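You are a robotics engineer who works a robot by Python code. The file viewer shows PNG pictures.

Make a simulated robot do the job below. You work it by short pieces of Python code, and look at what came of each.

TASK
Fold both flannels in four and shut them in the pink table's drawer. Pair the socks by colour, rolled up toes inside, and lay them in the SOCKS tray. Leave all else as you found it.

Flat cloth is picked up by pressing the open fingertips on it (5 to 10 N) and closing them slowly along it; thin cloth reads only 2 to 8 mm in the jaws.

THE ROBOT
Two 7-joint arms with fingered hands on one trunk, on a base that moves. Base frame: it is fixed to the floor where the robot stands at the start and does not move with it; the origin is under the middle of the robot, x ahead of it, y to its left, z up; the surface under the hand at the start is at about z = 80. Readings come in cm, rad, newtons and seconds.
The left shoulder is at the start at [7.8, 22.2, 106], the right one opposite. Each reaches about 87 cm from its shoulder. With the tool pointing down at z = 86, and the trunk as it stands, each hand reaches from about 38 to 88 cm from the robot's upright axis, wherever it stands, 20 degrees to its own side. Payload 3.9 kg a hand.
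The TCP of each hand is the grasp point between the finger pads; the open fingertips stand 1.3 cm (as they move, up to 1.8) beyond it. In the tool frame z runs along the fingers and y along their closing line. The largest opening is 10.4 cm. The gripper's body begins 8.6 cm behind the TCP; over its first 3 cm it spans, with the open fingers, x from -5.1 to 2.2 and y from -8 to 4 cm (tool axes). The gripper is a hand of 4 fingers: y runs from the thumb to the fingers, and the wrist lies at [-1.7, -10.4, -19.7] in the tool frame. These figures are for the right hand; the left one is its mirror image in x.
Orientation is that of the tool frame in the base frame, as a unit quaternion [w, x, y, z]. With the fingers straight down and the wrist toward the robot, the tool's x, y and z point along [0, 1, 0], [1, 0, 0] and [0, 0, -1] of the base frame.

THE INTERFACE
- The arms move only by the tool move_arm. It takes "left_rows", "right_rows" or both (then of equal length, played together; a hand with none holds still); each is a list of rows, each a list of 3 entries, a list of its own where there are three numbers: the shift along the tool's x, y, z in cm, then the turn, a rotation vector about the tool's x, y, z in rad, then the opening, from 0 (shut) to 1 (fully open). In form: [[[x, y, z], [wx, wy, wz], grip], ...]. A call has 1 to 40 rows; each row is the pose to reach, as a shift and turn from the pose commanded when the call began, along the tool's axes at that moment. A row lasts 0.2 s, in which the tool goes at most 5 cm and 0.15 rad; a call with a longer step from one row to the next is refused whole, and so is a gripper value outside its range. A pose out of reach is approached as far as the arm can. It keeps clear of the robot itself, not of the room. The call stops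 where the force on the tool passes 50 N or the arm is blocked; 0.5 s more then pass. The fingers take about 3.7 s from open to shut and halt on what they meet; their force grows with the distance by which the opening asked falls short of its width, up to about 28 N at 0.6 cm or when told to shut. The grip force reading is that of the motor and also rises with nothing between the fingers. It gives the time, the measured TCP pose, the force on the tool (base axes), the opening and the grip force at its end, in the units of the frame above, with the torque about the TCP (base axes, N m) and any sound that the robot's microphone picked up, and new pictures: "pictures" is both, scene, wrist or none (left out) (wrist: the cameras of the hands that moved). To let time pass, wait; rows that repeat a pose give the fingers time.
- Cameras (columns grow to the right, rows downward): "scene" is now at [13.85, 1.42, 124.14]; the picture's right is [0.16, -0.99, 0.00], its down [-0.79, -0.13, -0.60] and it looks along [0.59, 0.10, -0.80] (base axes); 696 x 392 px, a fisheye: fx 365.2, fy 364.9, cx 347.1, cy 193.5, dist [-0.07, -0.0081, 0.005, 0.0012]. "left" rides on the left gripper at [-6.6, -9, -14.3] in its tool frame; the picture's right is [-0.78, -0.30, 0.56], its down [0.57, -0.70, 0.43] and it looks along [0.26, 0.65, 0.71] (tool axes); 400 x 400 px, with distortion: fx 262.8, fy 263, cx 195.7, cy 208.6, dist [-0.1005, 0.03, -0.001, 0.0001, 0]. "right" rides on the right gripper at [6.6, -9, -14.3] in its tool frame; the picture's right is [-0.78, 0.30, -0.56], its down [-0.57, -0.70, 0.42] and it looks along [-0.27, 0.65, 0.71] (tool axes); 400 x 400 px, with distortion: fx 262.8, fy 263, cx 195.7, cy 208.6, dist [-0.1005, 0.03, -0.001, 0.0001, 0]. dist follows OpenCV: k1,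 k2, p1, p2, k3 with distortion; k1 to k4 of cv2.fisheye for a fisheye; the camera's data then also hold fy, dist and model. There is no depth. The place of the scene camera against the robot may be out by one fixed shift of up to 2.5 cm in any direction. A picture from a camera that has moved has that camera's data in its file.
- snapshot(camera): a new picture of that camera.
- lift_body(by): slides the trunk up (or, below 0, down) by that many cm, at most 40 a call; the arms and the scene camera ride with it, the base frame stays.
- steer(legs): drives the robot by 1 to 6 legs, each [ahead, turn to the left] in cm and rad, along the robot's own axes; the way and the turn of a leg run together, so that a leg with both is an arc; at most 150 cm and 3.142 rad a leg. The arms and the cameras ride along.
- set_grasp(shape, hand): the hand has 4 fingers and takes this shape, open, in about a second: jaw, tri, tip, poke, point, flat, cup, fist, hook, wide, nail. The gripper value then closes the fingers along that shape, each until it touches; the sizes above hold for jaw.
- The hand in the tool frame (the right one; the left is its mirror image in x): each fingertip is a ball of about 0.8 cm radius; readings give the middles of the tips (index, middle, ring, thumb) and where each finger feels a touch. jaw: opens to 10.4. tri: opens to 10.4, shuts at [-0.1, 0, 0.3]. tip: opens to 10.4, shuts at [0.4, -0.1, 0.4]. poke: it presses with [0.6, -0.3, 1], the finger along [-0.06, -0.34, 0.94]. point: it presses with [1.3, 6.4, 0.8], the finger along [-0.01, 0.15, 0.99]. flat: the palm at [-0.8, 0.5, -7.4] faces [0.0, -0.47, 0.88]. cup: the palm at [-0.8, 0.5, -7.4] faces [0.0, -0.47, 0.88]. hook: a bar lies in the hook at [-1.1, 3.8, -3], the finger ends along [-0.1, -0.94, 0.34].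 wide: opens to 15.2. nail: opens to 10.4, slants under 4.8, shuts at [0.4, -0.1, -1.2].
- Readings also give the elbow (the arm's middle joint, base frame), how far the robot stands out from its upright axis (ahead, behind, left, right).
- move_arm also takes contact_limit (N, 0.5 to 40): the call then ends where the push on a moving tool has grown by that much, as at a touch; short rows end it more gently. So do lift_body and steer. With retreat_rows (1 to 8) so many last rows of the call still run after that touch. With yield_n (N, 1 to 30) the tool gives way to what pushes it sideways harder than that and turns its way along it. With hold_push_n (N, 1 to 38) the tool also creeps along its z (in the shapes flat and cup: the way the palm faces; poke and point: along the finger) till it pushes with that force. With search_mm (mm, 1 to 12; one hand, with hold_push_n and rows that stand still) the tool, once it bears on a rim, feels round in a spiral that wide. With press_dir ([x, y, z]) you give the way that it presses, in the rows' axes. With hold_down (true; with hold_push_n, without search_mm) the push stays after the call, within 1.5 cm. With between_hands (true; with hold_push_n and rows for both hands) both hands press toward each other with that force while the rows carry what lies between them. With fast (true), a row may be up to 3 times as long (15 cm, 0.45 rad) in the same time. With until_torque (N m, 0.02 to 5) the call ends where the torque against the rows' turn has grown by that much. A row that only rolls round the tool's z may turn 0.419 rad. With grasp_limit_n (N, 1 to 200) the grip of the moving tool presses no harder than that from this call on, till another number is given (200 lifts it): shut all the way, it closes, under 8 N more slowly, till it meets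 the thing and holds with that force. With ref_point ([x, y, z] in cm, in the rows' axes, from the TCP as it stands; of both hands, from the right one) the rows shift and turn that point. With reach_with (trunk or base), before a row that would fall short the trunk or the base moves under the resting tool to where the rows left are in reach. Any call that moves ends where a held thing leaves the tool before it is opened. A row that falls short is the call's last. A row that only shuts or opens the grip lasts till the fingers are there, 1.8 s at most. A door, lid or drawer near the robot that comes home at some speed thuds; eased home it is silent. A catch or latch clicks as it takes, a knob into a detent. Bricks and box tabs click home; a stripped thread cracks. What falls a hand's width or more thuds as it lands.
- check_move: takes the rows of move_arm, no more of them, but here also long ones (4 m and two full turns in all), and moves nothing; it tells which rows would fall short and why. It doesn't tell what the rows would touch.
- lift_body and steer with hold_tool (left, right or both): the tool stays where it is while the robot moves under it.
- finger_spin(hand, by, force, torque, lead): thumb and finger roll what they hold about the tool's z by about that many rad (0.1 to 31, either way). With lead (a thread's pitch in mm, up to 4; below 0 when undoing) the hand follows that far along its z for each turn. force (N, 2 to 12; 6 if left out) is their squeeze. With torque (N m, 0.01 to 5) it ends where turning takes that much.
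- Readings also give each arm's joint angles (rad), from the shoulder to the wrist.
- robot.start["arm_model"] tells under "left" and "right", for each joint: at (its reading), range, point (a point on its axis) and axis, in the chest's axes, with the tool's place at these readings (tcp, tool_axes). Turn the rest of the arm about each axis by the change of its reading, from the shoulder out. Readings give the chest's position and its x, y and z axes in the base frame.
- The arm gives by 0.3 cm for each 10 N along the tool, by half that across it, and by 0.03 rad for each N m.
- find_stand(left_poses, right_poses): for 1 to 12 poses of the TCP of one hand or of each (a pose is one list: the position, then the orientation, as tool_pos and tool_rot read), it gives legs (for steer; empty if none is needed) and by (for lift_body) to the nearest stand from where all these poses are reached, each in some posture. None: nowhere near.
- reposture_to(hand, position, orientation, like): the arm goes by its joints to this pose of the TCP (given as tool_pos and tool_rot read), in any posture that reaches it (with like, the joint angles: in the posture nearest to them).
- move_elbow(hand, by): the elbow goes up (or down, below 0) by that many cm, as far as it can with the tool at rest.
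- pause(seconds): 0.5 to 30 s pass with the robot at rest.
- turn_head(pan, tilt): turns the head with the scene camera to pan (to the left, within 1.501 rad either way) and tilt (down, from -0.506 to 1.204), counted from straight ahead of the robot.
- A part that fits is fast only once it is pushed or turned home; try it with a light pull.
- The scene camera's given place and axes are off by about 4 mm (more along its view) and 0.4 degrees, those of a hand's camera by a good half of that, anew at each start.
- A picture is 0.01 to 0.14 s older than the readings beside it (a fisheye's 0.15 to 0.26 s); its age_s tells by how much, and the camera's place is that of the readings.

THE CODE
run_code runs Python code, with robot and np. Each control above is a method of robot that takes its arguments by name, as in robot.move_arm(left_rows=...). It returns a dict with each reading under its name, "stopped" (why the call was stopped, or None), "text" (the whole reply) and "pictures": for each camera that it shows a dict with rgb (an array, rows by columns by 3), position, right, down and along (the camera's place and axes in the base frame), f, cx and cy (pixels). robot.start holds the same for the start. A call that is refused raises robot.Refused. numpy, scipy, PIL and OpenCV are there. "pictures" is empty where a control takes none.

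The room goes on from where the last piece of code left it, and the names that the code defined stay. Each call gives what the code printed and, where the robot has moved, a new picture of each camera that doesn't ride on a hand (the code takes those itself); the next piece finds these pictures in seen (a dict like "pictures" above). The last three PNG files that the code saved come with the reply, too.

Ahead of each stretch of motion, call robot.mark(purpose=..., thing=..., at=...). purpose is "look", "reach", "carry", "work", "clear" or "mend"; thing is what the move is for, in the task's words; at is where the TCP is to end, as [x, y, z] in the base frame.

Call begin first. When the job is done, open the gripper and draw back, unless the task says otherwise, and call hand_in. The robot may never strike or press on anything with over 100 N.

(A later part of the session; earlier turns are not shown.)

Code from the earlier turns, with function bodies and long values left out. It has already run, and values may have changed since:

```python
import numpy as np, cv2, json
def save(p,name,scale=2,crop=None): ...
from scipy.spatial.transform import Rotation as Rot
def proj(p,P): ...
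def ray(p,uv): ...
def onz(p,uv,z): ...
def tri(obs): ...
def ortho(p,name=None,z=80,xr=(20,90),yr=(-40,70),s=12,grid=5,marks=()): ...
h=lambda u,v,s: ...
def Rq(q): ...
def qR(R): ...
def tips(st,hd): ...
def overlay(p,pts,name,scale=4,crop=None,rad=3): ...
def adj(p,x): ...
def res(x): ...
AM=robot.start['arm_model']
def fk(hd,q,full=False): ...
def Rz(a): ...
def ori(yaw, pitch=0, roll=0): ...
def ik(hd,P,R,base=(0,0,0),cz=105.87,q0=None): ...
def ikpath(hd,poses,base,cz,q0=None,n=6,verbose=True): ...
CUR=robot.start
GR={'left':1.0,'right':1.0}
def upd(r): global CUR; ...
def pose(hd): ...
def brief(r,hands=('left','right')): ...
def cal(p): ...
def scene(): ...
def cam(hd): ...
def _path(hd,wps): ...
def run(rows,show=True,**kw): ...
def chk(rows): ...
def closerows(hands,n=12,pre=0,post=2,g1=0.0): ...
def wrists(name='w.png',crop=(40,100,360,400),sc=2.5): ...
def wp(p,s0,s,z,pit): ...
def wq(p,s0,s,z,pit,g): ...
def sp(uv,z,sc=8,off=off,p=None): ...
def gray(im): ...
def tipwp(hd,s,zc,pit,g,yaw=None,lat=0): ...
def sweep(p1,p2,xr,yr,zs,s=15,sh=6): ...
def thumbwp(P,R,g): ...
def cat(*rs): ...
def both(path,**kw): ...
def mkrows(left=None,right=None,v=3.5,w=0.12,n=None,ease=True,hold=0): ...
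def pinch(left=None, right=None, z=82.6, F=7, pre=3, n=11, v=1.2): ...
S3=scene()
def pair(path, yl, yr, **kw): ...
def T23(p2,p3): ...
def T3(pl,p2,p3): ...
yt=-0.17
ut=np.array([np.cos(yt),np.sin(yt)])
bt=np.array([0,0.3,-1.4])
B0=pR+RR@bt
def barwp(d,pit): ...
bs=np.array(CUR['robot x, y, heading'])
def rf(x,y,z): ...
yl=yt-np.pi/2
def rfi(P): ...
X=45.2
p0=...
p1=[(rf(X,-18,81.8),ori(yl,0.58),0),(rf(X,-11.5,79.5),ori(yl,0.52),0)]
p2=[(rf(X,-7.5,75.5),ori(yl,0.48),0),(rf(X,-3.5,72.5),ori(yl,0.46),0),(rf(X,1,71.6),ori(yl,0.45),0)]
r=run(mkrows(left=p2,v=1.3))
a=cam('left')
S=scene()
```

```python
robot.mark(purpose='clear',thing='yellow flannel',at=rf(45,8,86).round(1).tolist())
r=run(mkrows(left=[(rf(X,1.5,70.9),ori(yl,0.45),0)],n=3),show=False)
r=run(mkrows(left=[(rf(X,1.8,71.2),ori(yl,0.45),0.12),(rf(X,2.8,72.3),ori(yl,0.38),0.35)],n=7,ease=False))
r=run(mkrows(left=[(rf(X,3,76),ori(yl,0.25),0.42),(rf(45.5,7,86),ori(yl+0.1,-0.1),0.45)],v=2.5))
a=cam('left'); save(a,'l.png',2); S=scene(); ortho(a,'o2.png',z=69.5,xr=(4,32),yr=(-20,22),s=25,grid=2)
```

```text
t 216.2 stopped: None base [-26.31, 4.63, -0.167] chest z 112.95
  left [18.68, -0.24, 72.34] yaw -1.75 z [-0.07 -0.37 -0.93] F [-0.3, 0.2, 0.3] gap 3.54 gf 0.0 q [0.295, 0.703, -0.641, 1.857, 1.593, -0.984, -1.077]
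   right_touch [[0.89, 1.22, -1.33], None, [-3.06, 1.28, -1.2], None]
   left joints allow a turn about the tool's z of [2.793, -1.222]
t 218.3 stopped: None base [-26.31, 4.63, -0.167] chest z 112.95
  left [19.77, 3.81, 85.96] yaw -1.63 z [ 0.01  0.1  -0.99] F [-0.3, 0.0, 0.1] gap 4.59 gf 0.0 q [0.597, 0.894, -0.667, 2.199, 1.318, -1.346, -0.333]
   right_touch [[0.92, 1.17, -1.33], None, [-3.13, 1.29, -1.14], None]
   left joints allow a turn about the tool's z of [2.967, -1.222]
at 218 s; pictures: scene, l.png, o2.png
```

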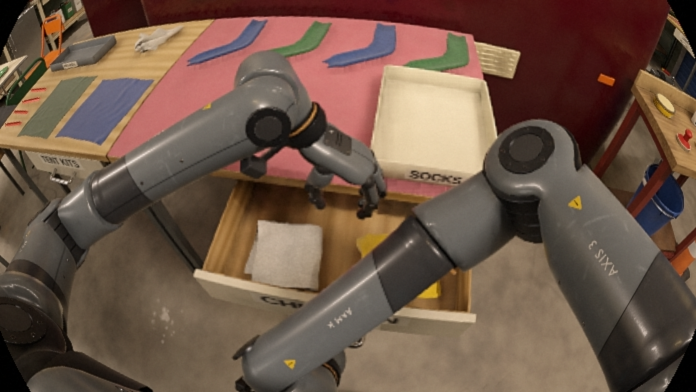

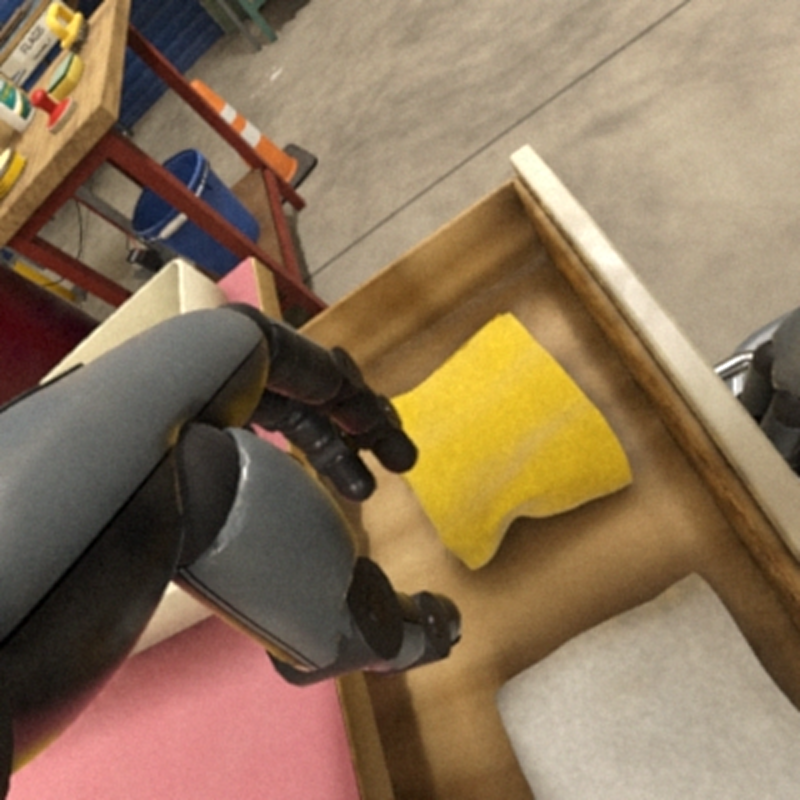

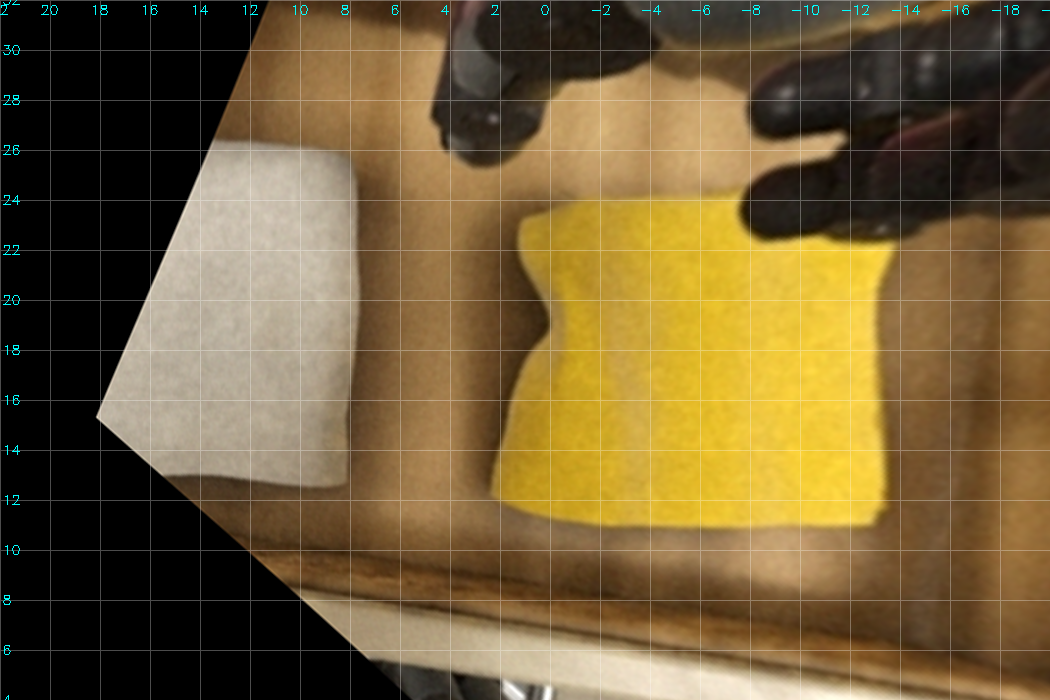

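```python
def avg(c,n=4):
    ps=[(scene() if c=='scene' else cam(c)) for _ in range(n)]
    p=dict(ps[0]); p['rgb']=np.mean([x['rgb'].astype(float) for x in ps],0).astype(np.uint8); return p
a=avg('left'); S=avg('scene')
save(a,'l.png',7,(180,145,330,300)); save(S,'s.png',7,(235,205,455,315))
```

```text
at 218 s; pictures: l.png, s.png
```

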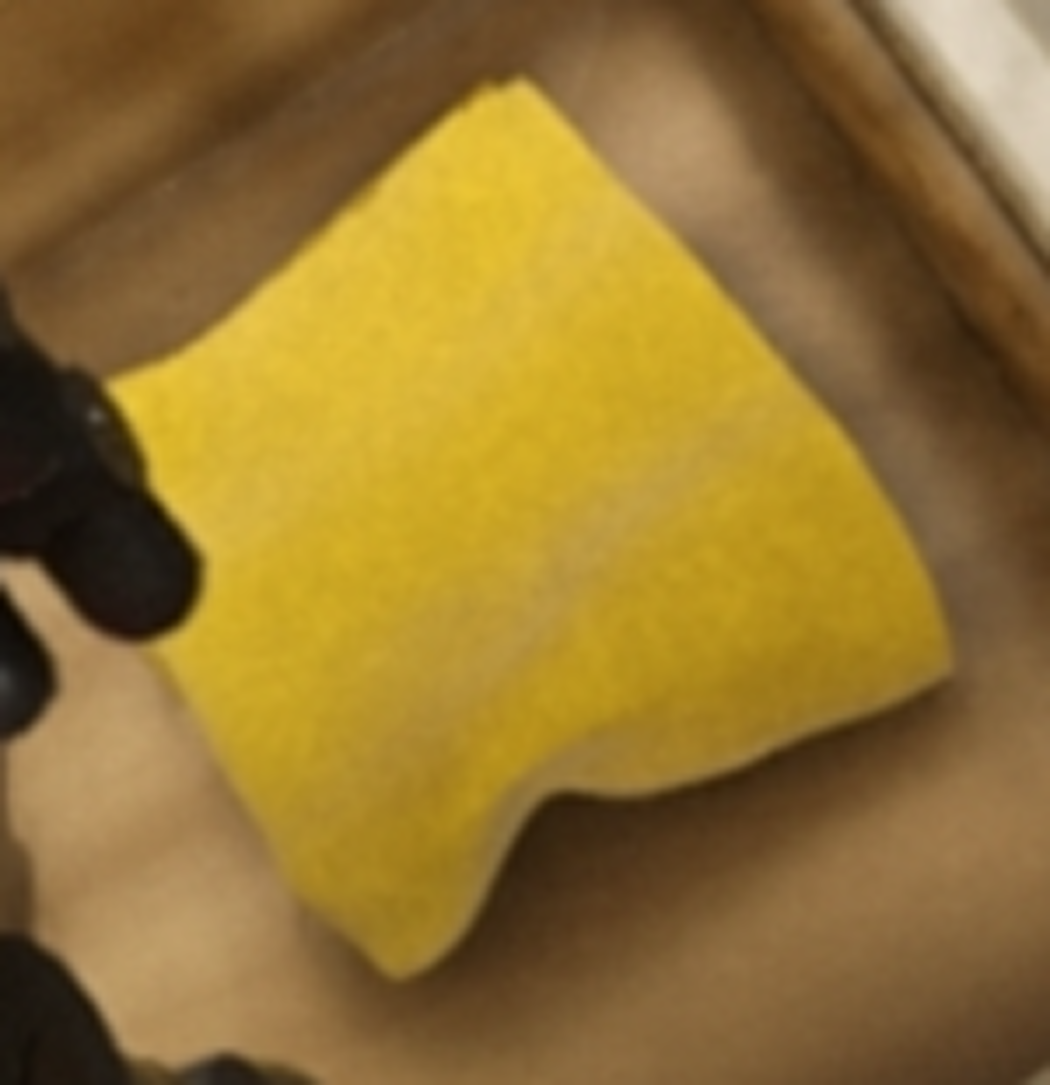

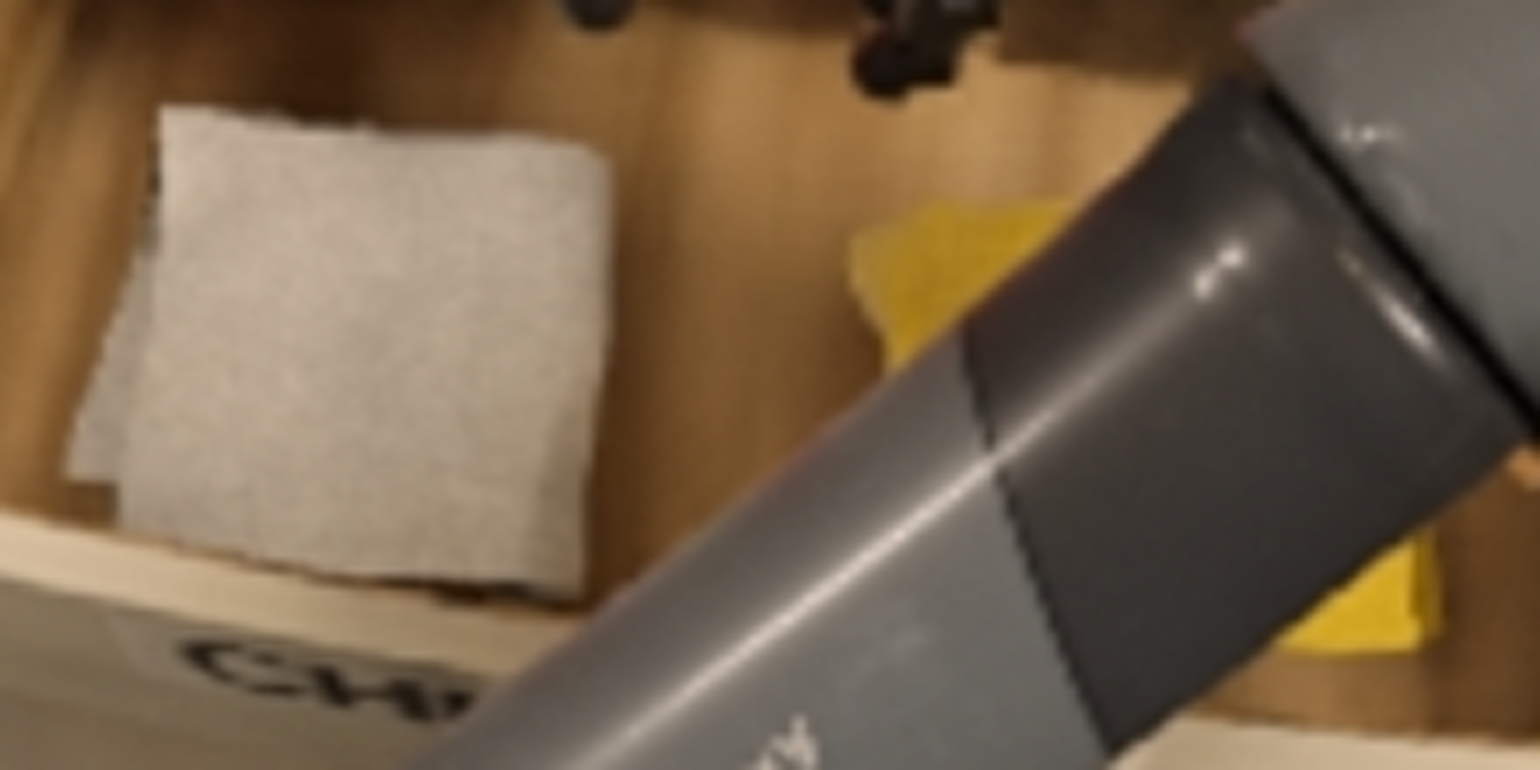

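```python
ol=np.array([180,145]); os_=np.array([235,205])
def TT(pl,ps): 
    X_,e=tri([(a,np.array(h(*pl,7))+ol),(S,np.array(h(*ps,7))+os_)]); return rfi(X_),e
print('far fold corner',TT((400,980),(850,240)))
print('notch',TT((550,790),(888,368)))
print('free corner',TT((522,76),(1420,650)))
Aw=tri([(a,h(696,574,2)),(S,np.array(h(583,590,7))+os_)]); print('white near fold corner',rfi(Aw[0]),Aw[1])
Aw=tri([(a,h(497,690,2)),(S,np.array(h(608,158,7))+os_)]); print('white far fold corner',rfi(Aw[0]),Aw[1])
for z in (70,71,72,73,74): print(z,rfi(onz(a,np.array(h(550,790,7))+ol,z)),rfi(onz(a,np.array(h(955,672,7))+ol,z)))
```

```text
far fold corner (array([49.2,  5. , 69.4]), [0.1, 0.1])
notch (array([45.1,  3.4, 70.2]), [0.12, 0.12])
free corner (array([ 39.7, -11.6,  68.6]), [0.15, 0.15])
white near fold corner [37.8 10.2 69.1] [0.01, 0.01]
white far fold corner [50.3 12.  70. ] [0.02, 0.02]
70 [45.3  3.2 70. ] [38.3  4.5 70. ]
71 [45.   3.5 71. ] [38.3  4.8 71. ]
72 [44.8  3.9 72. ] [38.3  5.1 72. ]
73 [44.6  4.2 73. ] [38.3  5.4 73. ]
74 [44.3  4.6 74. ] [38.3  5.7 74. ]
at 218 s; pictures: none, as the robot has not moved
```

```python
lw=[(rf(46,16,93),ori(-1.2,0),0.45),(rf(48,28,98),ori(-0.6,0),0.45)]
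robot.mark(purpose='work',thing="pink table's drawer",at=barwp(0,0.47)[0].round(1).tolist())
rows=mkrows(left=lw+[lw[-1]],right=[barwp(17,0.2),barwp(10,0.38),barwp(3,0.47)],v=2.2,w=0.1); t=chk(rows)
if 'every row' in t:
    r=run(rows); S5=scene()
    if not r['stopped']:
        pR,RR=pose('right')
        r=run(mkrows(right=[(pR+[*(5.5*ut),0],RR,0.0)],v=0.5,ease=False),contact_limit=10)
    b=cam('right'); save(b,'r.png',2); save(S5,'s.png',2.5)
    print(pose('right')[0]+pose('right')[1]@bt,B0)
```

```text
21 rows: every row is in reach
left fingertips at the last pose, as now bent (base frame): [[27.8, 21.5, 97.5], [29.0, 23.2, 97.5], [30.2, 24.9, 97.9], [23.2, 25.9, 97.6]]
right fingertips at the last pose, as now bent (base frame): [[21.5, 5.2, 68.5], [21.0, 3.4, 68.5], [20.8, 1.5, 68.5], [20.6, 4.5, 68.4]]
t 223.7 stopped: None base [-26.31, 4.63, -0.167] chest z 112.96
  left [25.82, 24.06, 97.92] yaw -0.60 z [ 0. -0. -1.] F [-0.2, 0.0, 0.2] gap 4.59 gf 0.1 q [0.044, 1.286, 0.145, 2.372, 1.286, -1.292, 0.342]
  right [20.09, 4.74, 68.09] yaw -0.16 z [ 0.45 -0.07 -0.89] F [-10.9, 1.4, -1.1] gap 0.0 gf 27.6 q [1.511, 0.019, -2.079, 1.574, -2.749, 1.504, -0.719]
   right_touch [[0.8, 0.53, -1.48], None, [-3.12, 0.62, -1.48], [-0.07, -0.54, -1.76]]
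   left joints allow a turn about the tool's z of [3.491, -2.269]
   right joints allow a turn about the tool's z of [5.236, -0.524]
t 226.9 stopped: stopped in row 12 (right hand): the force on the tool changed by as much as was asked; the commanded pose now lies on the row's line, as far along as the tool got base [-26.29, 4.62, -0.167] chest z 112.93
  right [24.65, 4.08, 67.84] yaw -0.16 z [ 0.44 -0.06 -0.89] F [-6.4, -0.1, 0.1] gap 0.0 gf 27.9 q [1.506, 0.052, -2.073, 1.471, -2.766, 1.382, -0.775]
   right_touch [[0.82, 0.67, -1.68], None, [-3.17, 0.74, -1.68], [-0.08, -0.43, -1.89]]
   right joints allow a turn about the tool's z of [5.236, -0.524]
   heard thud
   stopped in row 12 (right hand) the force on the tool changed by as much as was asked; the commanded pose now lies on the row's line, as far along as the tool got
[24.29176817  4.12527374 69.22550361] [23.79866174  3.8189574  69.57675357]
at 227 s; pictures: scene, r.png, s.png
```

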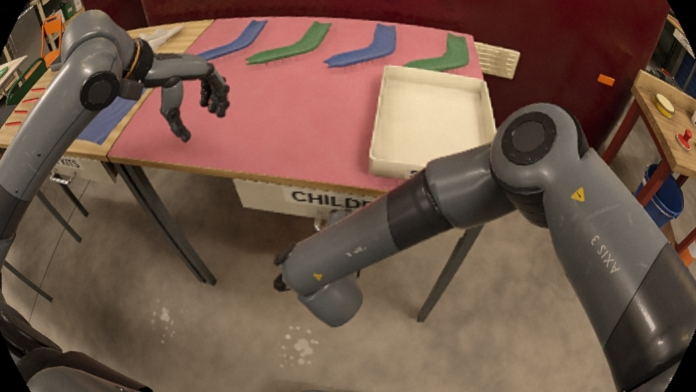

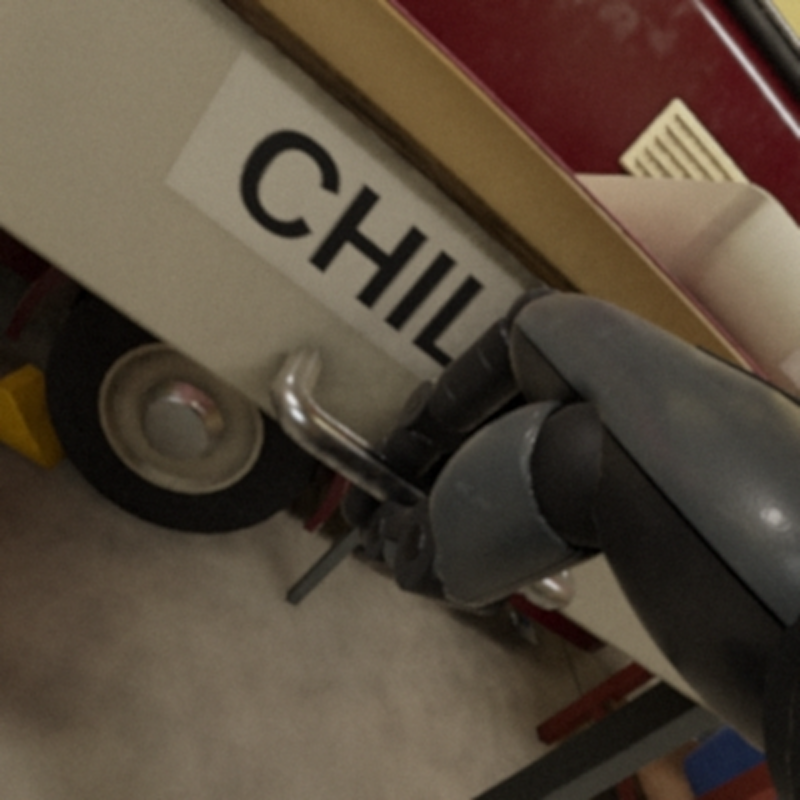

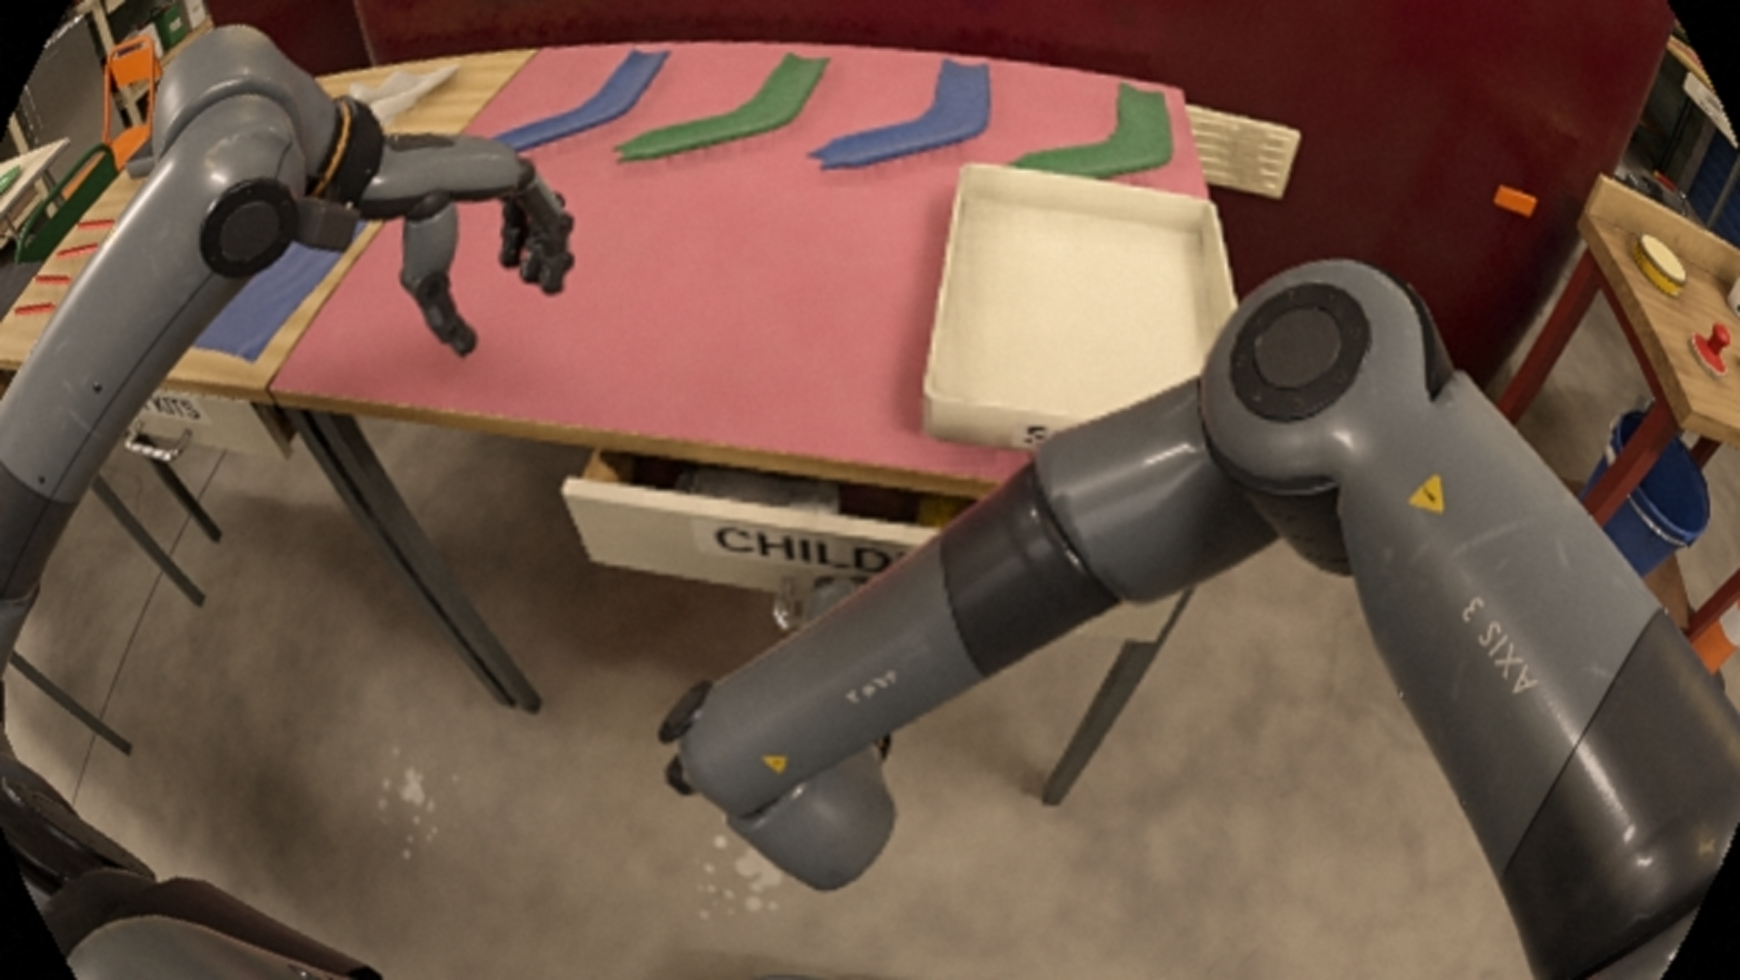

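```python
pR,RR=pose('right')
robot.mark(purpose='clear',thing="pink table's drawer",at=rf(42,-28,100).round(1).tolist())
r1=mkrows(right=[(pR-0.8*RR[:,2],RR,0.2)],n=5,ease=False)
r=run(r1)
pR,RR=pose('right')
rows=mkrows(right=[(pR-4*RR[:,2],RR,0.22),(rf(44,2,81),ori(yt,0.35),0.3),(rf(42,-14,95),ori(yt+0.1,0.2),0.4),(rf(42,-28,100),ori(yt+0.1,0.1),0.45)],v=3.2); t=chk(rows)
if 'every row' in t: r=run(rows)
S=scene(); S6=S; save(S,'s.png',2.5)
print('right leg foot',onz(S3,h(1042,893,2.5),0),'left leg foot',onz(S3,h(505,795,2.5),0))
```

```text
t 228.4 stopped: None base [-26.31, 4.63, -0.167] chest z 112.92
  right [24.27, 4.12, 68.64] yaw -0.16 z [ 0.44 -0.06 -0.89] F [-5.8, 0.8, -2.2] gap 2.01 gf 0.0 q [1.527, 0.065, -2.065, 1.506, -2.752, 1.398, -0.773]
   right_touch [None, [-1.11, 5.33, -2.75], None, None]
   right joints allow a turn about the tool's z of [5.236, -0.524]
20 rows: right hand would fall short: row 13, 14, 15, 16 (row 13: joint 4 at its end (1 is at the shoulder); short by 0.4 cm and 0.0 rad; another posture of the arm reaches the last pose; with reach_with the robot looks for a place from which the rows are in reach)
right fingertips at the last pose, as now bent (base frame): [[12.5, -29.5, 99.8], [12.5, -31.4, 99.9], [12.3, -33.4, 100.3], [9.0, -30.2, 99.7]]
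right leg foot [ 26.74137284 -24.01750774   0.        ] left leg foot [39.80497172 57.80725619  0.        ]
at 228 s; pictures: scene, s.png
```

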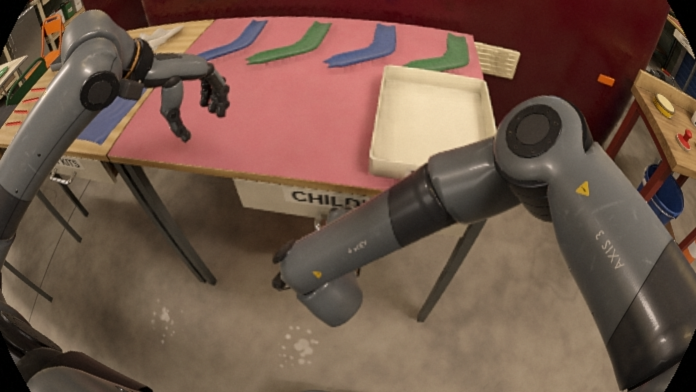

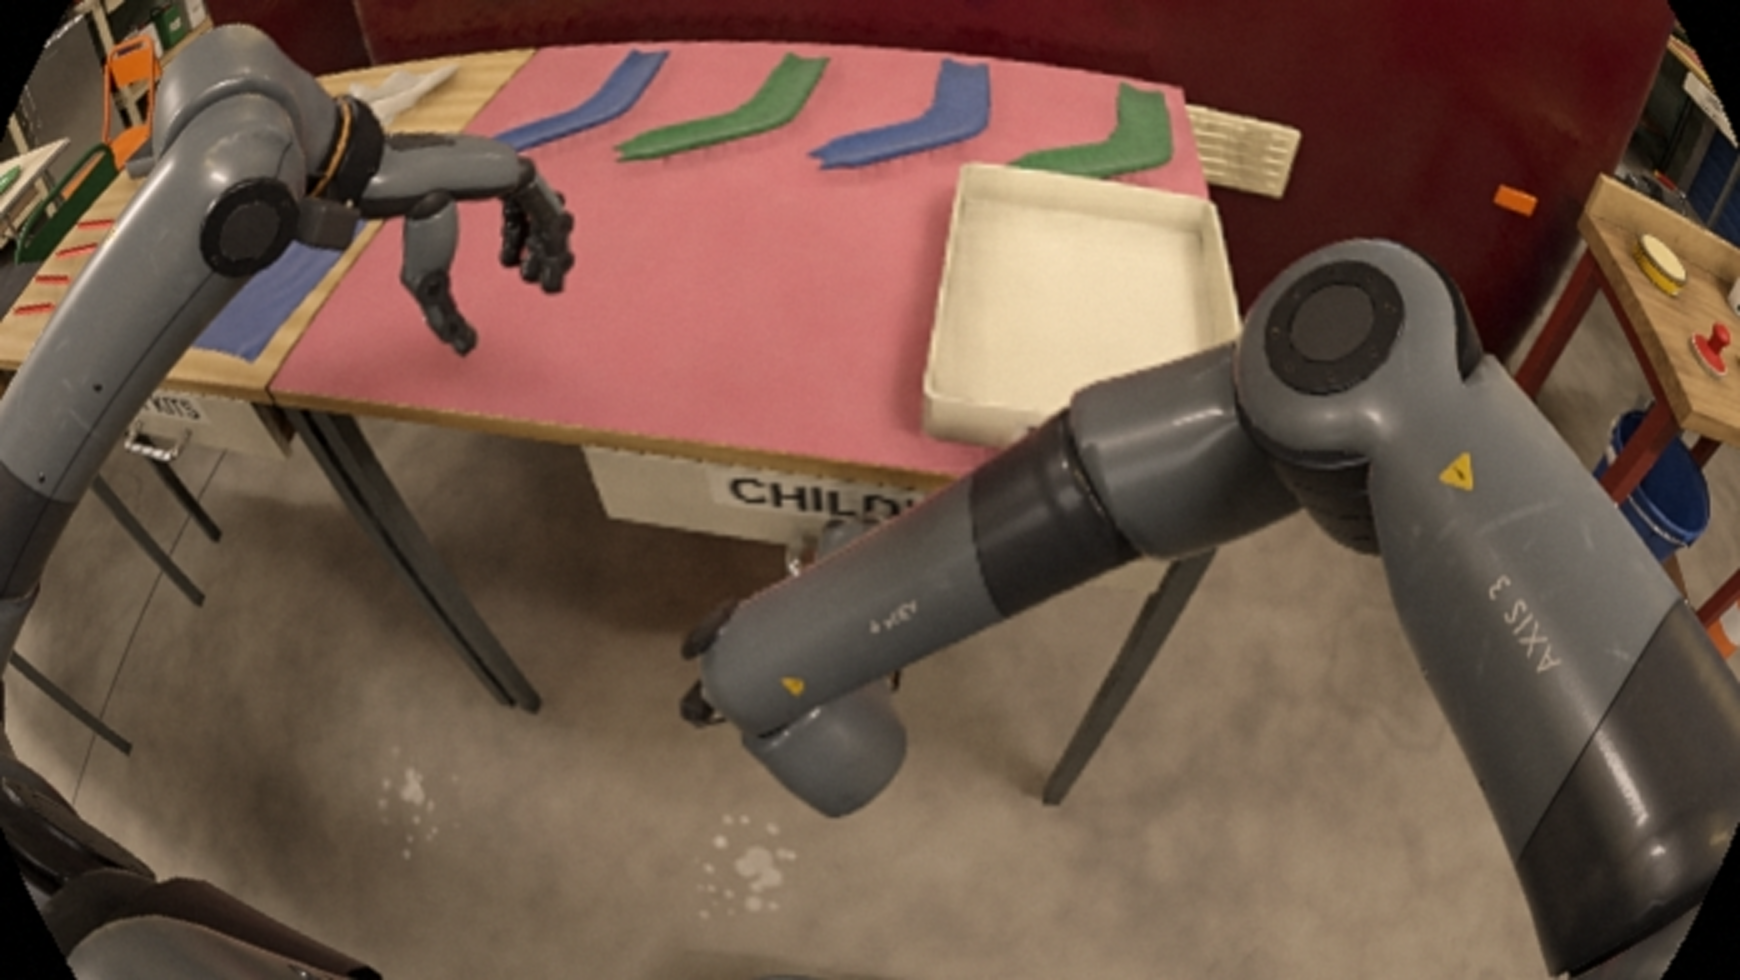

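```python
brief(CUR); print(GR, bs, yt)
pR,RR=pose('right'); print(rfi(pR), RR.round(2))
wp=[(pR-4*RR[:,2],RR,0.22),(rf(45,2,81),ori(yt,0.35),0.3),(rf(47,-12,95),ori(yt,0.2),0.4),(rf(46,-28,100),ori(yt+0.1,0.1),0.45)]
rows=mkrows(right=wp,v=3.5)
chk(rows)
print(tips(CUR,'right').round(1))
```

```text
t 228.4 stopped: None base [-26.31, 4.63, -0.167] chest z 112.92
  left [25.81, 24.05, 97.92] yaw -0.60 z [ 0. -0. -1.] F [-0.4, 0.0, 0.1] gap 4.59 gf 0.1 q [0.044, 1.286, 0.147, 2.372, 1.288, -1.292, 0.342]
  right [24.27, 4.12, 68.64] yaw -0.16 z [ 0.44 -0.06 -0.89] F [-5.8, 0.8, -2.2] gap 2.01 gf 0.0 q [1.527, 0.065, -2.065, 1.506, -2.752, 1.398, -0.773]
   right_touch [None, [-1.11, 5.33, -2.75], None, None]
   right joints allow a turn about the tool's z of [5.236, -0.524]
{'left': 0.45, 'right': 0.2} [-26.31    4.63   -0.167] -0.17
[49.9  8.1 68.6] [[ 0.16  0.88  0.44]
 [ 0.99 -0.15 -0.06]
 [ 0.01  0.45 -0.89]]
19 rows: every row is in reach
right fingertips at the last pose, as now bent (base frame): [[16.5, -30.2, 99.8], [16.4, -32.1, 99.8], [16.2, -34.1, 100.2], [12.9, -30.8, 99.7]]
[[26.1  4.6 69. ]
 [25.8  2.7 69. ]
 [25.4  0.8 69.4]
 [22.7  4.3 67.7]]
at 228 s; pictures: scene
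```

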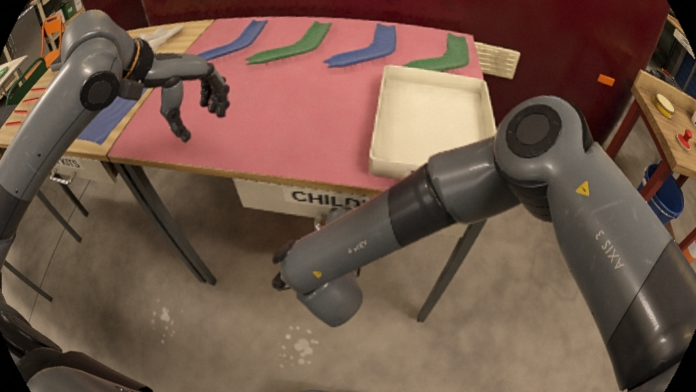

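```python
print(robot.start['text'][:3000])
print([k for k in robot.start])
for hd in ('left','right'):
    print(hd, np.array(AM[hd]['range']).round(2).tolist())
    print(np.array(AM[hd]['point']).round(1).tolist())
p=avg('scene',4)
ortho(p,'o.png',z=81.2,xr=(50,105),yr=(-40,62),s=12)
print(CUR['text'])
```

```text
t: 0.0
left_tool_pos: [52.25, 31.1, 99.94]
left_tool_rot: [0.002, 0.705, 0.709, 0.001]
left_contact_force: [0.0, 0.0, 0.0]
left_ft_torque: [0.0, 0.0, 0.0]
left_finger_gap: 10.35
left_grasp_force: 0.1
left_shape: jaw
left_fingertips: [[-1.25, 5.98, 0.26], [1.15, 5.96, 0.41], [3.48, 6.0, 0.0], [0.01, -5.9, 0.06]]
left_joint angles: [0.422, 1.278, 0.04, 2.244, 1.173, -1.618, 0.744]
left_elbow: [17.1, 49.2, 100.29]
right_tool_pos: [47.52, -15.95, 94.84]
right_tool_rot: [-0.001, 0.705, 0.71, 0.004]
right_contact_force: [0.0, 0.0, 0.0]
right_ft_torque: [0.0, 0.0, 0.0]
right_finger_gap: 10.38
right_grasp_force: 0.1
right_shape: jaw
right_fingertips: [[1.18, 5.88, 0.3], [-1.04, 5.97, 0.45], [-3.5, 5.86, -0.07], [-0.05, -6.03, 0.06]]
right_joint angles: [0.78, 1.229, -0.335, 2.197, -2.016, 1.63, -2.231]
right_elbow: [23.22, -46.89, 102.71]
trunk travel left (down, up): [-51.1, 42.9]
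robot x, y, heading: [0.08, 0.12, -0.001]
stands out: [60.0, 24.0, 57.0, 55.0]
chest position: [0.03, -0.01, 105.87]
chest axes: [[1.0, 0.0, -0.0002], [0.0, 1.0, 0.0], [0.0002, 0.0, 1.0]]
head pan, tilt: [0.161, 0.93]
['stopped', 'text', 't', 'left_tool_pos', 'left_tool_rot', 'left_contact_force', 'left_ft_torque', 'left_finger_gap', 'left_grasp_force', 'left_shape', 'left_fingertips', 'left_joint angles', 'left_elbow', 'right_tool_pos', 'right_tool_rot', 'right_contact_force', 'right_ft_torque', 'right_finger_gap', 'right_grasp_force', 'right_shape', 'right_fingertips', 'right_joint angles', 'right_elbow', 'trunk travel left (down, up)', 'robot x, y, heading', 'stands out', 'chest position', 'chest axes', 'head pan, tilt', 'pictures', 'arm_model']
left [[-1.15, 2.97], [-0.4, 2.57], [-2.57, 2.57], [0.03, 2.51], [-2.86, 2.86], [-2.01, 2.01], [-3.0, 3.0]]
[[7.0, 15.4, 0.0], [7.8, 22.2, 0.2], [9.8, 30.4, -1.9], [17.1, 49.2, -5.5], [25.4, 43.8, -0.0], [41.7, 32.8, 13.7], [45.0, 32.8, 9.3]]
right [[-1.15, 2.97], [-0.4, 2.57], [-2.57, 2.57], [0.03, 2.51], [-2.86, 2.86], [-2.01, 2.01], [-3.0, 3.0]]
[[7.0, -15.4, 0.0], [8.4, -22.1, 0.6], [12.1, -29.9, -0.9], [23.2, -46.9, -3.2], [30.6, -39.9, 1.7], [37.0, -17.8, 8.6], [40.3, -17.8, 4.2]]
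t: 228.4
left_tool_pos: [25.81, 24.05, 97.92]
left_tool_rot: [0.001, 0.885, 0.465, 0.0]
left_contact_force: [-0.4, 0.0, 0.1]
left_ft_torque: [0.01, -0.06, 0.03]
left_finger_gap: 4.59
left_grasp_force: 0.1
left_shape: jaw
left_fingertips: [[-1.0, 3.03, 0.42], [1.08, 3.12, 0.42], [3.23, 3.08, -0.03], [0.03, -3.15, 0.33]]
left_joint angles: [0.044, 1.286, 0.147, 2.372, 1.288, -1.292, 0.342]
left_elbow: [-7.62, 52.11, 105.31]
right_tool_pos: [24.27, 4.12, 68.64]
right_tool_rot: [0.173, 0.741, 0.63, 0.152]
right_contact_force: [-5.8, 0.8, -2.2]
right_ft_torque: [-0.01, -0.18, -0.06]
right_finger_gap: 2.01
right_grasp_force: 0.0
right_shape: jaw
right_fingertips: [[0.81, 1.71, 0.43], [-1.14, 1.69, 0.4], [-3.11, 1.83, 0.05], [-0.06, -1.86, 0.17]]
right_touch: [-, [-1.11, 5.33, -2.75], -, -]
right_joint angles: [1.527, 0.065, -2.065, 1.506, -2.752, 1.398, -0.773]
right_elbow: [7.31, -14.99, 109.51]
right joints allow a turn about the tool's z of: [5.236, -0.524]
trunk travel left (down, up): [-58.2, 35.8]
robot x, y, heading: [-26.31, 4.63, -0.167]
stands out: [55.0, 24.0, 58.0, 30.0]
chest position: [-26.46, 4.46, 112.92]
chest axes: [[0.9864, -0.1646, 0.0005], [0.1646, 0.9864, -0.0002], [-0.0004, 0.0003, 1.0]]
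head pan, tilt: [0.161, 0.93]
at 228 s; pictures: o.png
```

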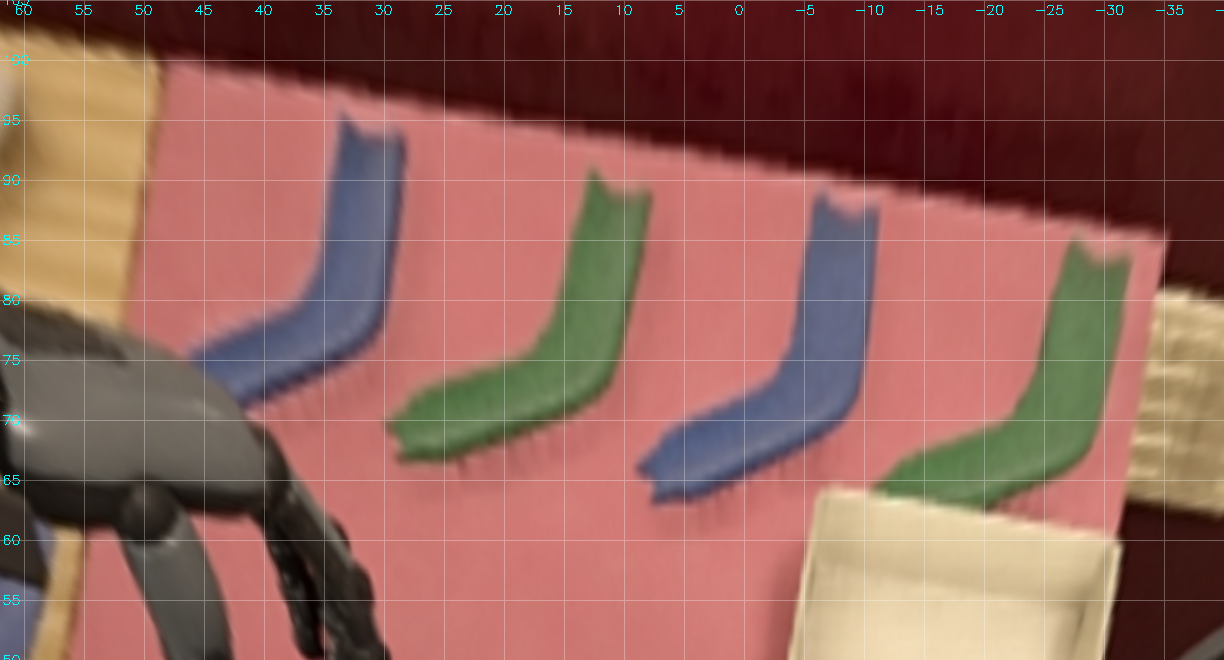

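```python
S={'b1':dict(toe=(70.5,48.5),cuff=(94,31)),'g1':dict(toe=(68.3,29),cuff=(89.3,10.2)),'b2':dict(toe=(65.0,7.8),cuff=(87.8,-8.7)),'g2':dict(toe=(62.3,-11),cuff=(83.6,-30))}
uf=np.array([np.cos(-1.18),np.sin(-1.18)]); ul=np.array([np.cos(-0.15),np.sin(-0.15)])
def shw(hd,P,R,base,cz):
    w=np.array([1.7 if hd=='left' else -1.7,-10.4,-19.7]); W=np.array(P)+R@w
    sh=Rz(base[2])@np.array([7.8,22.2 if hd=='left' else -22.2,0])+[base[0],base[1],cz]
    return np.linalg.norm(W-sh)
def need(k,base,cz=104,dc=4.5):
    t=np.array(S[k]['toe'])+3.8*uf; c=np.array(S[k]['cuff'])-dc*ul
    a=min(shw('left',[*t,81.5],ori(-1.18+d),base,cz) for d in (0,0.15))
    b=min(shw('right',[*c,81.5],ori(-0.15+d),base,cz) for d in (-0.15,0,0.15))
    return round(a,1),round(b,1)
for cl in (22,20,18):
  for pair in (('b1','b2'),('g1','g2')):
    best=[]
    for by in range(0,34,2):
        bx=22.5+(by+25)*14.5/84-cl/0.986
        for th in np.arange(-0.6,0.6,0.05):
            m=max(max(need(k,(bx,by,th))) for k in pair)
            best.append((m,round(bx,1),by,round(th,2),[need(k,(bx,by,th)) for k in pair]))
    best.sort(key=lambda x:x[0]); print(cl,pair,best[0],best[6])
for by in (10,14,18,22,26):
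    bx=22.5+(by+25)*14.5/84-21/0.986
    for k in S:
        o=sorted([(max(need(k,(bx,by,th))),round(th,2)) for th in np.arange(-0.7,0.8,0.05)])
        ok=[t for m,t in o if m<63]
        print(by,round(bx,1),k,o[0],(min(ok),max(ok)) if ok else None)
```

```text
22 ('b1', 'b2') (np.float64(62.3), 9.7, 30, np.float64(0.15), [(np.float64(54.1), np.float64(62.1)), (np.float64(62.3), np.float64(54.6))]) (np.float64(62.9), 8.6, 24, np.float64(0.25), [(np.float64(57.9), np.float64(62.9)), (np.float64(61.7), np.float64(52.5))])
22 ('g1', 'g2') (np.float64(61.5), 5.5, 6, np.float64(0.2), [(np.float64(57.5), np.float64(61.5)), (np.float64(61.4), np.float64(53.0))]) (np.float64(62.1), 6.6, 12, np.float64(0.1), [(np.float64(53.8), np.float64(60.8)), (np.float64(62.1), np.float64(55.4))])
20 ('b1', 'b2') (np.float64(60.7), 11.7, 30, np.float64(0.15), [(np.float64(52.0), np.float64(60.2)), (np.float64(60.7), np.float64(52.7))]) (np.float64(61.1), 10.7, 24, np.float64(0.25), [(np.float64(55.9), np.float64(61.1)), (np.float64(60.0), np.float64(50.5))])
20 ('g1', 'g2') (np.float64(59.8), 7.6, 6, np.float64(0.2), [(np.float64(55.4), np.float64(59.7)), (np.float64(59.8), np.float64(51.0))]) (np.float64(60.3), 8.9, 14, np.float64(0.0), [(np.float64(49.2), np.float64(60.3)), (np.float64(59.5), np.float64(55.6))])
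18 ('b1', 'b2') (np.float64(59.2), 13.0, 26, np.float64(0.25), [(np.float64(53.3), np.float64(58.1)), (np.float64(59.2), np.float64(48.7))]) (np.float64(59.3), 13.4, 28, np.float64(0.15), [(np.float64(50.5), np.float64(59.3)), (np.float64(58.2), np.float64(50.5))])
18 ('g1', 'g2') (np.float64(58.0), 9.9, 8, np.float64(0.15), [(np.float64(51.8), np.float64(57.9)), (np.float64(58.0), np.float64(50.1))]) (np.float64(58.5), 8.9, 2, np.float64(0.3), [(np.float64(57.0), np.float64(57.8)), (np.float64(58.5), np.float64(47.2))])
10 7.2 b1 (np.float64(67.0), np.float64(0.45)) None
10 7.2 g1 (np.float64(57.4), np.float64(0.25)) (np.float64(0.05), np.float64(0.5))
10 7.2 b2 (np.float64(54.7), np.float64(0.15)) (np.float64(-0.2), np.float64(0.5))
10 7.2 g2 (np.float64(57.0), np.float64(-0.05)) (np.float64(-0.3), np.float64(0.2))
14 7.9 b1 (np.float64(64.7), np.float64(0.4)) None
14 7.9 g1 (np.float64(56.0), np.float64(0.25)) (np.float64(-0.05), np.float64(0.5))
14 7.9 b2 (np.float64(55.0), np.float64(0.1)) (np.float64(-0.25), np.float64(0.5))
14 7.9 g2 (np.float64(58.5), np.float64(-0.1)) (np.float64(-0.3), np.float64(0.1))
18 8.6 b1 (np.float64(62.4), np.float64(0.4)) (np.float64(0.4), np.float64(0.4))
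18 8.6 g1 (np.float64(55.0), np.float64(0.2)) (np.float64(-0.1), np.float64(0.55))
18 8.6 b2 (np.float64(55.4), np.float64(0.1)) (np.float64(-0.25), np.float64(0.45))
18 8.6 g2 (np.float64(60.2), np.float64(-0.15)) (np.float64(-0.25), np.float64(0.0))
22 9.3 b1 (np.float64(60.9), np.float64(0.35)) (np.float64(0.3), np.float64(0.45))
22 9.3 g1 (np.float64(54.3), np.float64(0.2)) (np.float64(-0.2), np.float64(0.55))
22 9.3 b2 (np.float64(55.7), np.float64(0.05)) (np.float64(-0.25), np.float64(0.35))
22 9.3 g2 (np.float64(61.9), np.float64(-0.15)) (np.float64(-0.2), np.float64(-0.1))
26 10.0 b1 (np.float64(58.6), np.float64(0.35)) (np.float64(0.2), np.float64(0.5))
26 10.0 g1 (np.float64(53.6), np.float64(0.15)) (np.float64(-0.25), np.float64(0.55))
26 10.0 b2 (np.float64(56.3), np.float64(0.0)) (np.float64(-0.3), np.float64(0.3))
26 10.0 g2 (np.float64(63.5), np.float64(-0.2)) None
at 228 s; pictures: none, as the robot has not moved
```

```python
def probe(hd,wps):
    P0,R0=pose(hd); rows=[]
    for P,R in wps:
        rows.append([list(map(float,R0.T@(np.array(P)-P0))),list(map(float,Rot.from_matrix(R0.T@R).as_rotvec())),0.2])
    return robot.check_move(**{hd+'_rows':rows})['text']
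# fingers pointing back and down toward the trunk
for z in (80,):
    wps=[(rf(45,0,z),ori(yt+0.5,-0.2)),(rf(38,0,z),ori(yt+0.5,-0.7))]+[(rf(x,0,z),ori(yt+0.5,-1.0)) for x in (30,26,22,20,18,16,14,12,10,8,6,4)]
    print(probe('right',wps))
    wps=[(rf(45,10,z+8),ori(yt-0.6,-0.2)),(rf(38,4,z),ori(yt-0.6,-0.7))]+[(rf(x,0,z),ori(yt-0.6,-1.0)) for x in (30,26,22,20,18,16,14,12,10,8,6,4)]
    print(probe('left',wps))
```

```text
right hand would fall short: row 11, 12, 13, 14 (row 11: the arm would meet the robot's body; short by 0.4 cm and 0.0 rad; the last pose is in reach with the trunk moved by 10.0 cm; with reach_with the robot looks for a place from which the rows are in reach)
right fingertips at the last pose, as now bent (base frame): [[-21.8, 4.8, 78.6], [-21.1, 3.0, 78.5], [-20.1, 1.2, 78.7], [-23.1, 3.4, 81.6]]
left hand would fall short: row 2, 3, 4, 5, 6, 7, 8, 9, 10, 11, 12, 13, 14 (row 2: the arm would meet the other arm; short by 7.5 cm and 0.297 rad; the last pose is in reach with the trunk moved by 10.0 cm; with reach_with the robot looks for a place from which the rows are in reach)
left fingertips at the last pose, as now bent (base frame): [[-22.2, 2.3, 77.2], [-20.7, 3.9, 77.2], [-19.0, 5.1, 77.5], [-23.8, 5.4, 82.6]]
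at 228 s; pictures: scene
```

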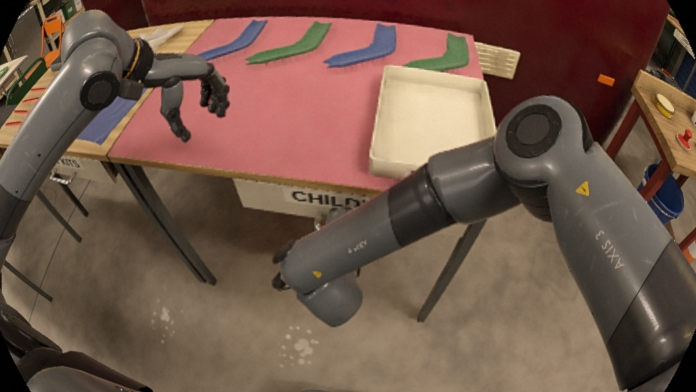

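```python
import re
for z in (65,72,80,88,95):
    out=[]
    for y in (0,-7,-14,-20):
        xs=list(range(24,0,-2))
        wps=[(rf(45,0,80),ori(yt+0.5,-0.2)),(rf(38,y/2,z),ori(yt+0.5,-0.7)),(rf(30,y,z),ori(yt+0.5,-1.0))]+[(rf(x,y,z),ori(yt+0.5,-1.0)) for x in xs]
        t=probe('right',wps)
        m=re.search(r'\(row (\d+): ([^;]*);[^;]*short by ([\d.]+)',t) or re.search(r'\(row (\d+): ([^;]*); short by ([\d.]+)',t)
        if m:
            k=int(m.group(1))-4
            out.append((y,xs[k]+float(m.group(3)) if k>=0 else 'early',m.group(2)[-22:]))
        else: out.append((y,'free'))
    print(z,out)
```

```text
65 [(0, 'free'), (-7, 'free'), (-14, 'free'), (-20, 'free')]
72 [(0, 4.0, " meet the robot's body"), (-7, 4.0, " meet the robot's body"), (-14, 4.0, " meet the robot's body"), (-20, 'free')]
80 [(0, 10.4, " meet the robot's body"), (-7, 10.5, " meet the robot's body"), (-14, 10.5, " meet the robot's body"), (-20, 10.6, " meet the robot's body")]
88 [(0, 10.4, " meet the robot's body"), (-7, 10.5, " meet the robot's body"), (-14, 13.5, '(1 is at the shoulder)'), (-20, 16.0, '(1 is at the shoulder)')]
95 [(0, 14.9, " meet the robot's body"), (-7, 15.0, " meet the robot's body"), (-14, 16.0, '(1 is at the shoulder)'), (-20, 17.9, '(1 is at the shoulder)')]
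at 228 s; pictures: scene
```

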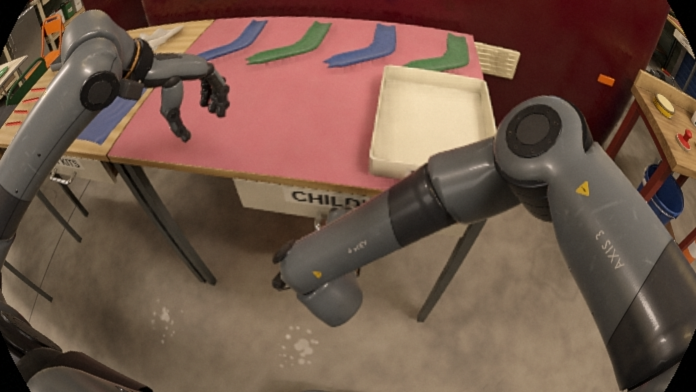

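```python
for z in (74,77,80,83):
    out=[]
    for y in (-16,-20,-22,-24,-26,-28,-30):
        xs=list(range(24,0,-2))
        wps=[(rf(45,0,80),ori(yt+0.3,-0.2)),(rf(38,y/2,z),ori(yt+0.2,-0.7)),(rf(30,y,z),ori(yt,-1.0))]+[(rf(x,y,z),ori(yt,-1.0)) for x in xs]
        t=probe('right',wps)
        m=re.search(r'\(row (\d+): ([^;]*);[^;]*short by ([\d.]+)',t) or re.search(r'\(row (\d+): ([^;]*); short by ([\d.]+)',t)
        if m:
            k=int(m.group(1))-4
            out.append((y,xs[k]+float(m.group(3)) if k>=0 else 'early',m.group(2)[-9:]))
        else: out.append((y,'free'))
    print(z,out)
for b in [(10,22,0.27),(10,24,0.25),(11,23,0.25),(11,25,0.2)]:
    print(b,[need(k,b,112.9) for k in ('b1','b2')],[need(k,(b[0],b[1],-0.13),112.9) for k in ('g1','g2')])
```

```text
74 [(-16, 'free'), (-20, 'free'), (-22, 2.4, 'shoulder)'), (-24, 'free'), (-26, 'free'), (-28, 'free'), (-30, 'free')]
77 [(-16, 5.9, 'shoulder)'), (-20, 7.1, 'shoulder)'), (-22, 7.1, 'shoulder)'), (-24, 7.1, 'shoulder)'), (-26, 6.1, 'shoulder)'), (-28, 5.1, 'shoulder)'), (-30, 3.0, 'shoulder)')]
80 [(-16, 9.8, 'shoulder)'), (-20, 10.8, 'shoulder)'), (-22, 10.8, 'shoulder)'), (-24, 10.6, 'shoulder)'), (-26, 10.1, 'shoulder)'), (-28, 9.1, 'shoulder)'), (-30, 7.4, 'shoulder)')]
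83 [(-16, 12.8, 'shoulder)'), (-20, 13.5, 'shoulder)'), (-22, 13.4, 'shoulder)'), (-24, 13.1, 'shoulder)'), (-26, 12.6, 'shoulder)'), (-28, 11.7, 'shoulder)'), (-30, 10.6, 'shoulder)')]
(10, 22, 0.27) [(np.float64(58.4), np.float64(63.1)), (np.float64(61.0), np.float64(51.7))] [(np.float64(47.4), np.float64(61.6)), (np.float64(62.9), np.float64(61.3))]
(10, 24, 0.25) [(np.float64(57.7), np.float64(62.7)), (np.float64(61.6), np.float64(52.4))] [(np.float64(47.7), np.float64(61.3)), (np.float64(64.4), np.float64(62.2))]
(11, 23, 0.25) [(np.float64(56.8), np.float64(62.3)), (np.float64(60.3), np.float64(51.2))] [(np.float64(46.6), np.float64(60.5)), (np.float64(63.0), np.float64(60.9))]
(11, 25, 0.2) [(np.float64(55.5), np.float64(62.6)), (np.float64(60.4), np.float64(52.5))] [(np.float64(47.0), np.float64(60.2)), (np.float64(64.6), np.float64(61.8))]
at 228 s; pictures: scene
```

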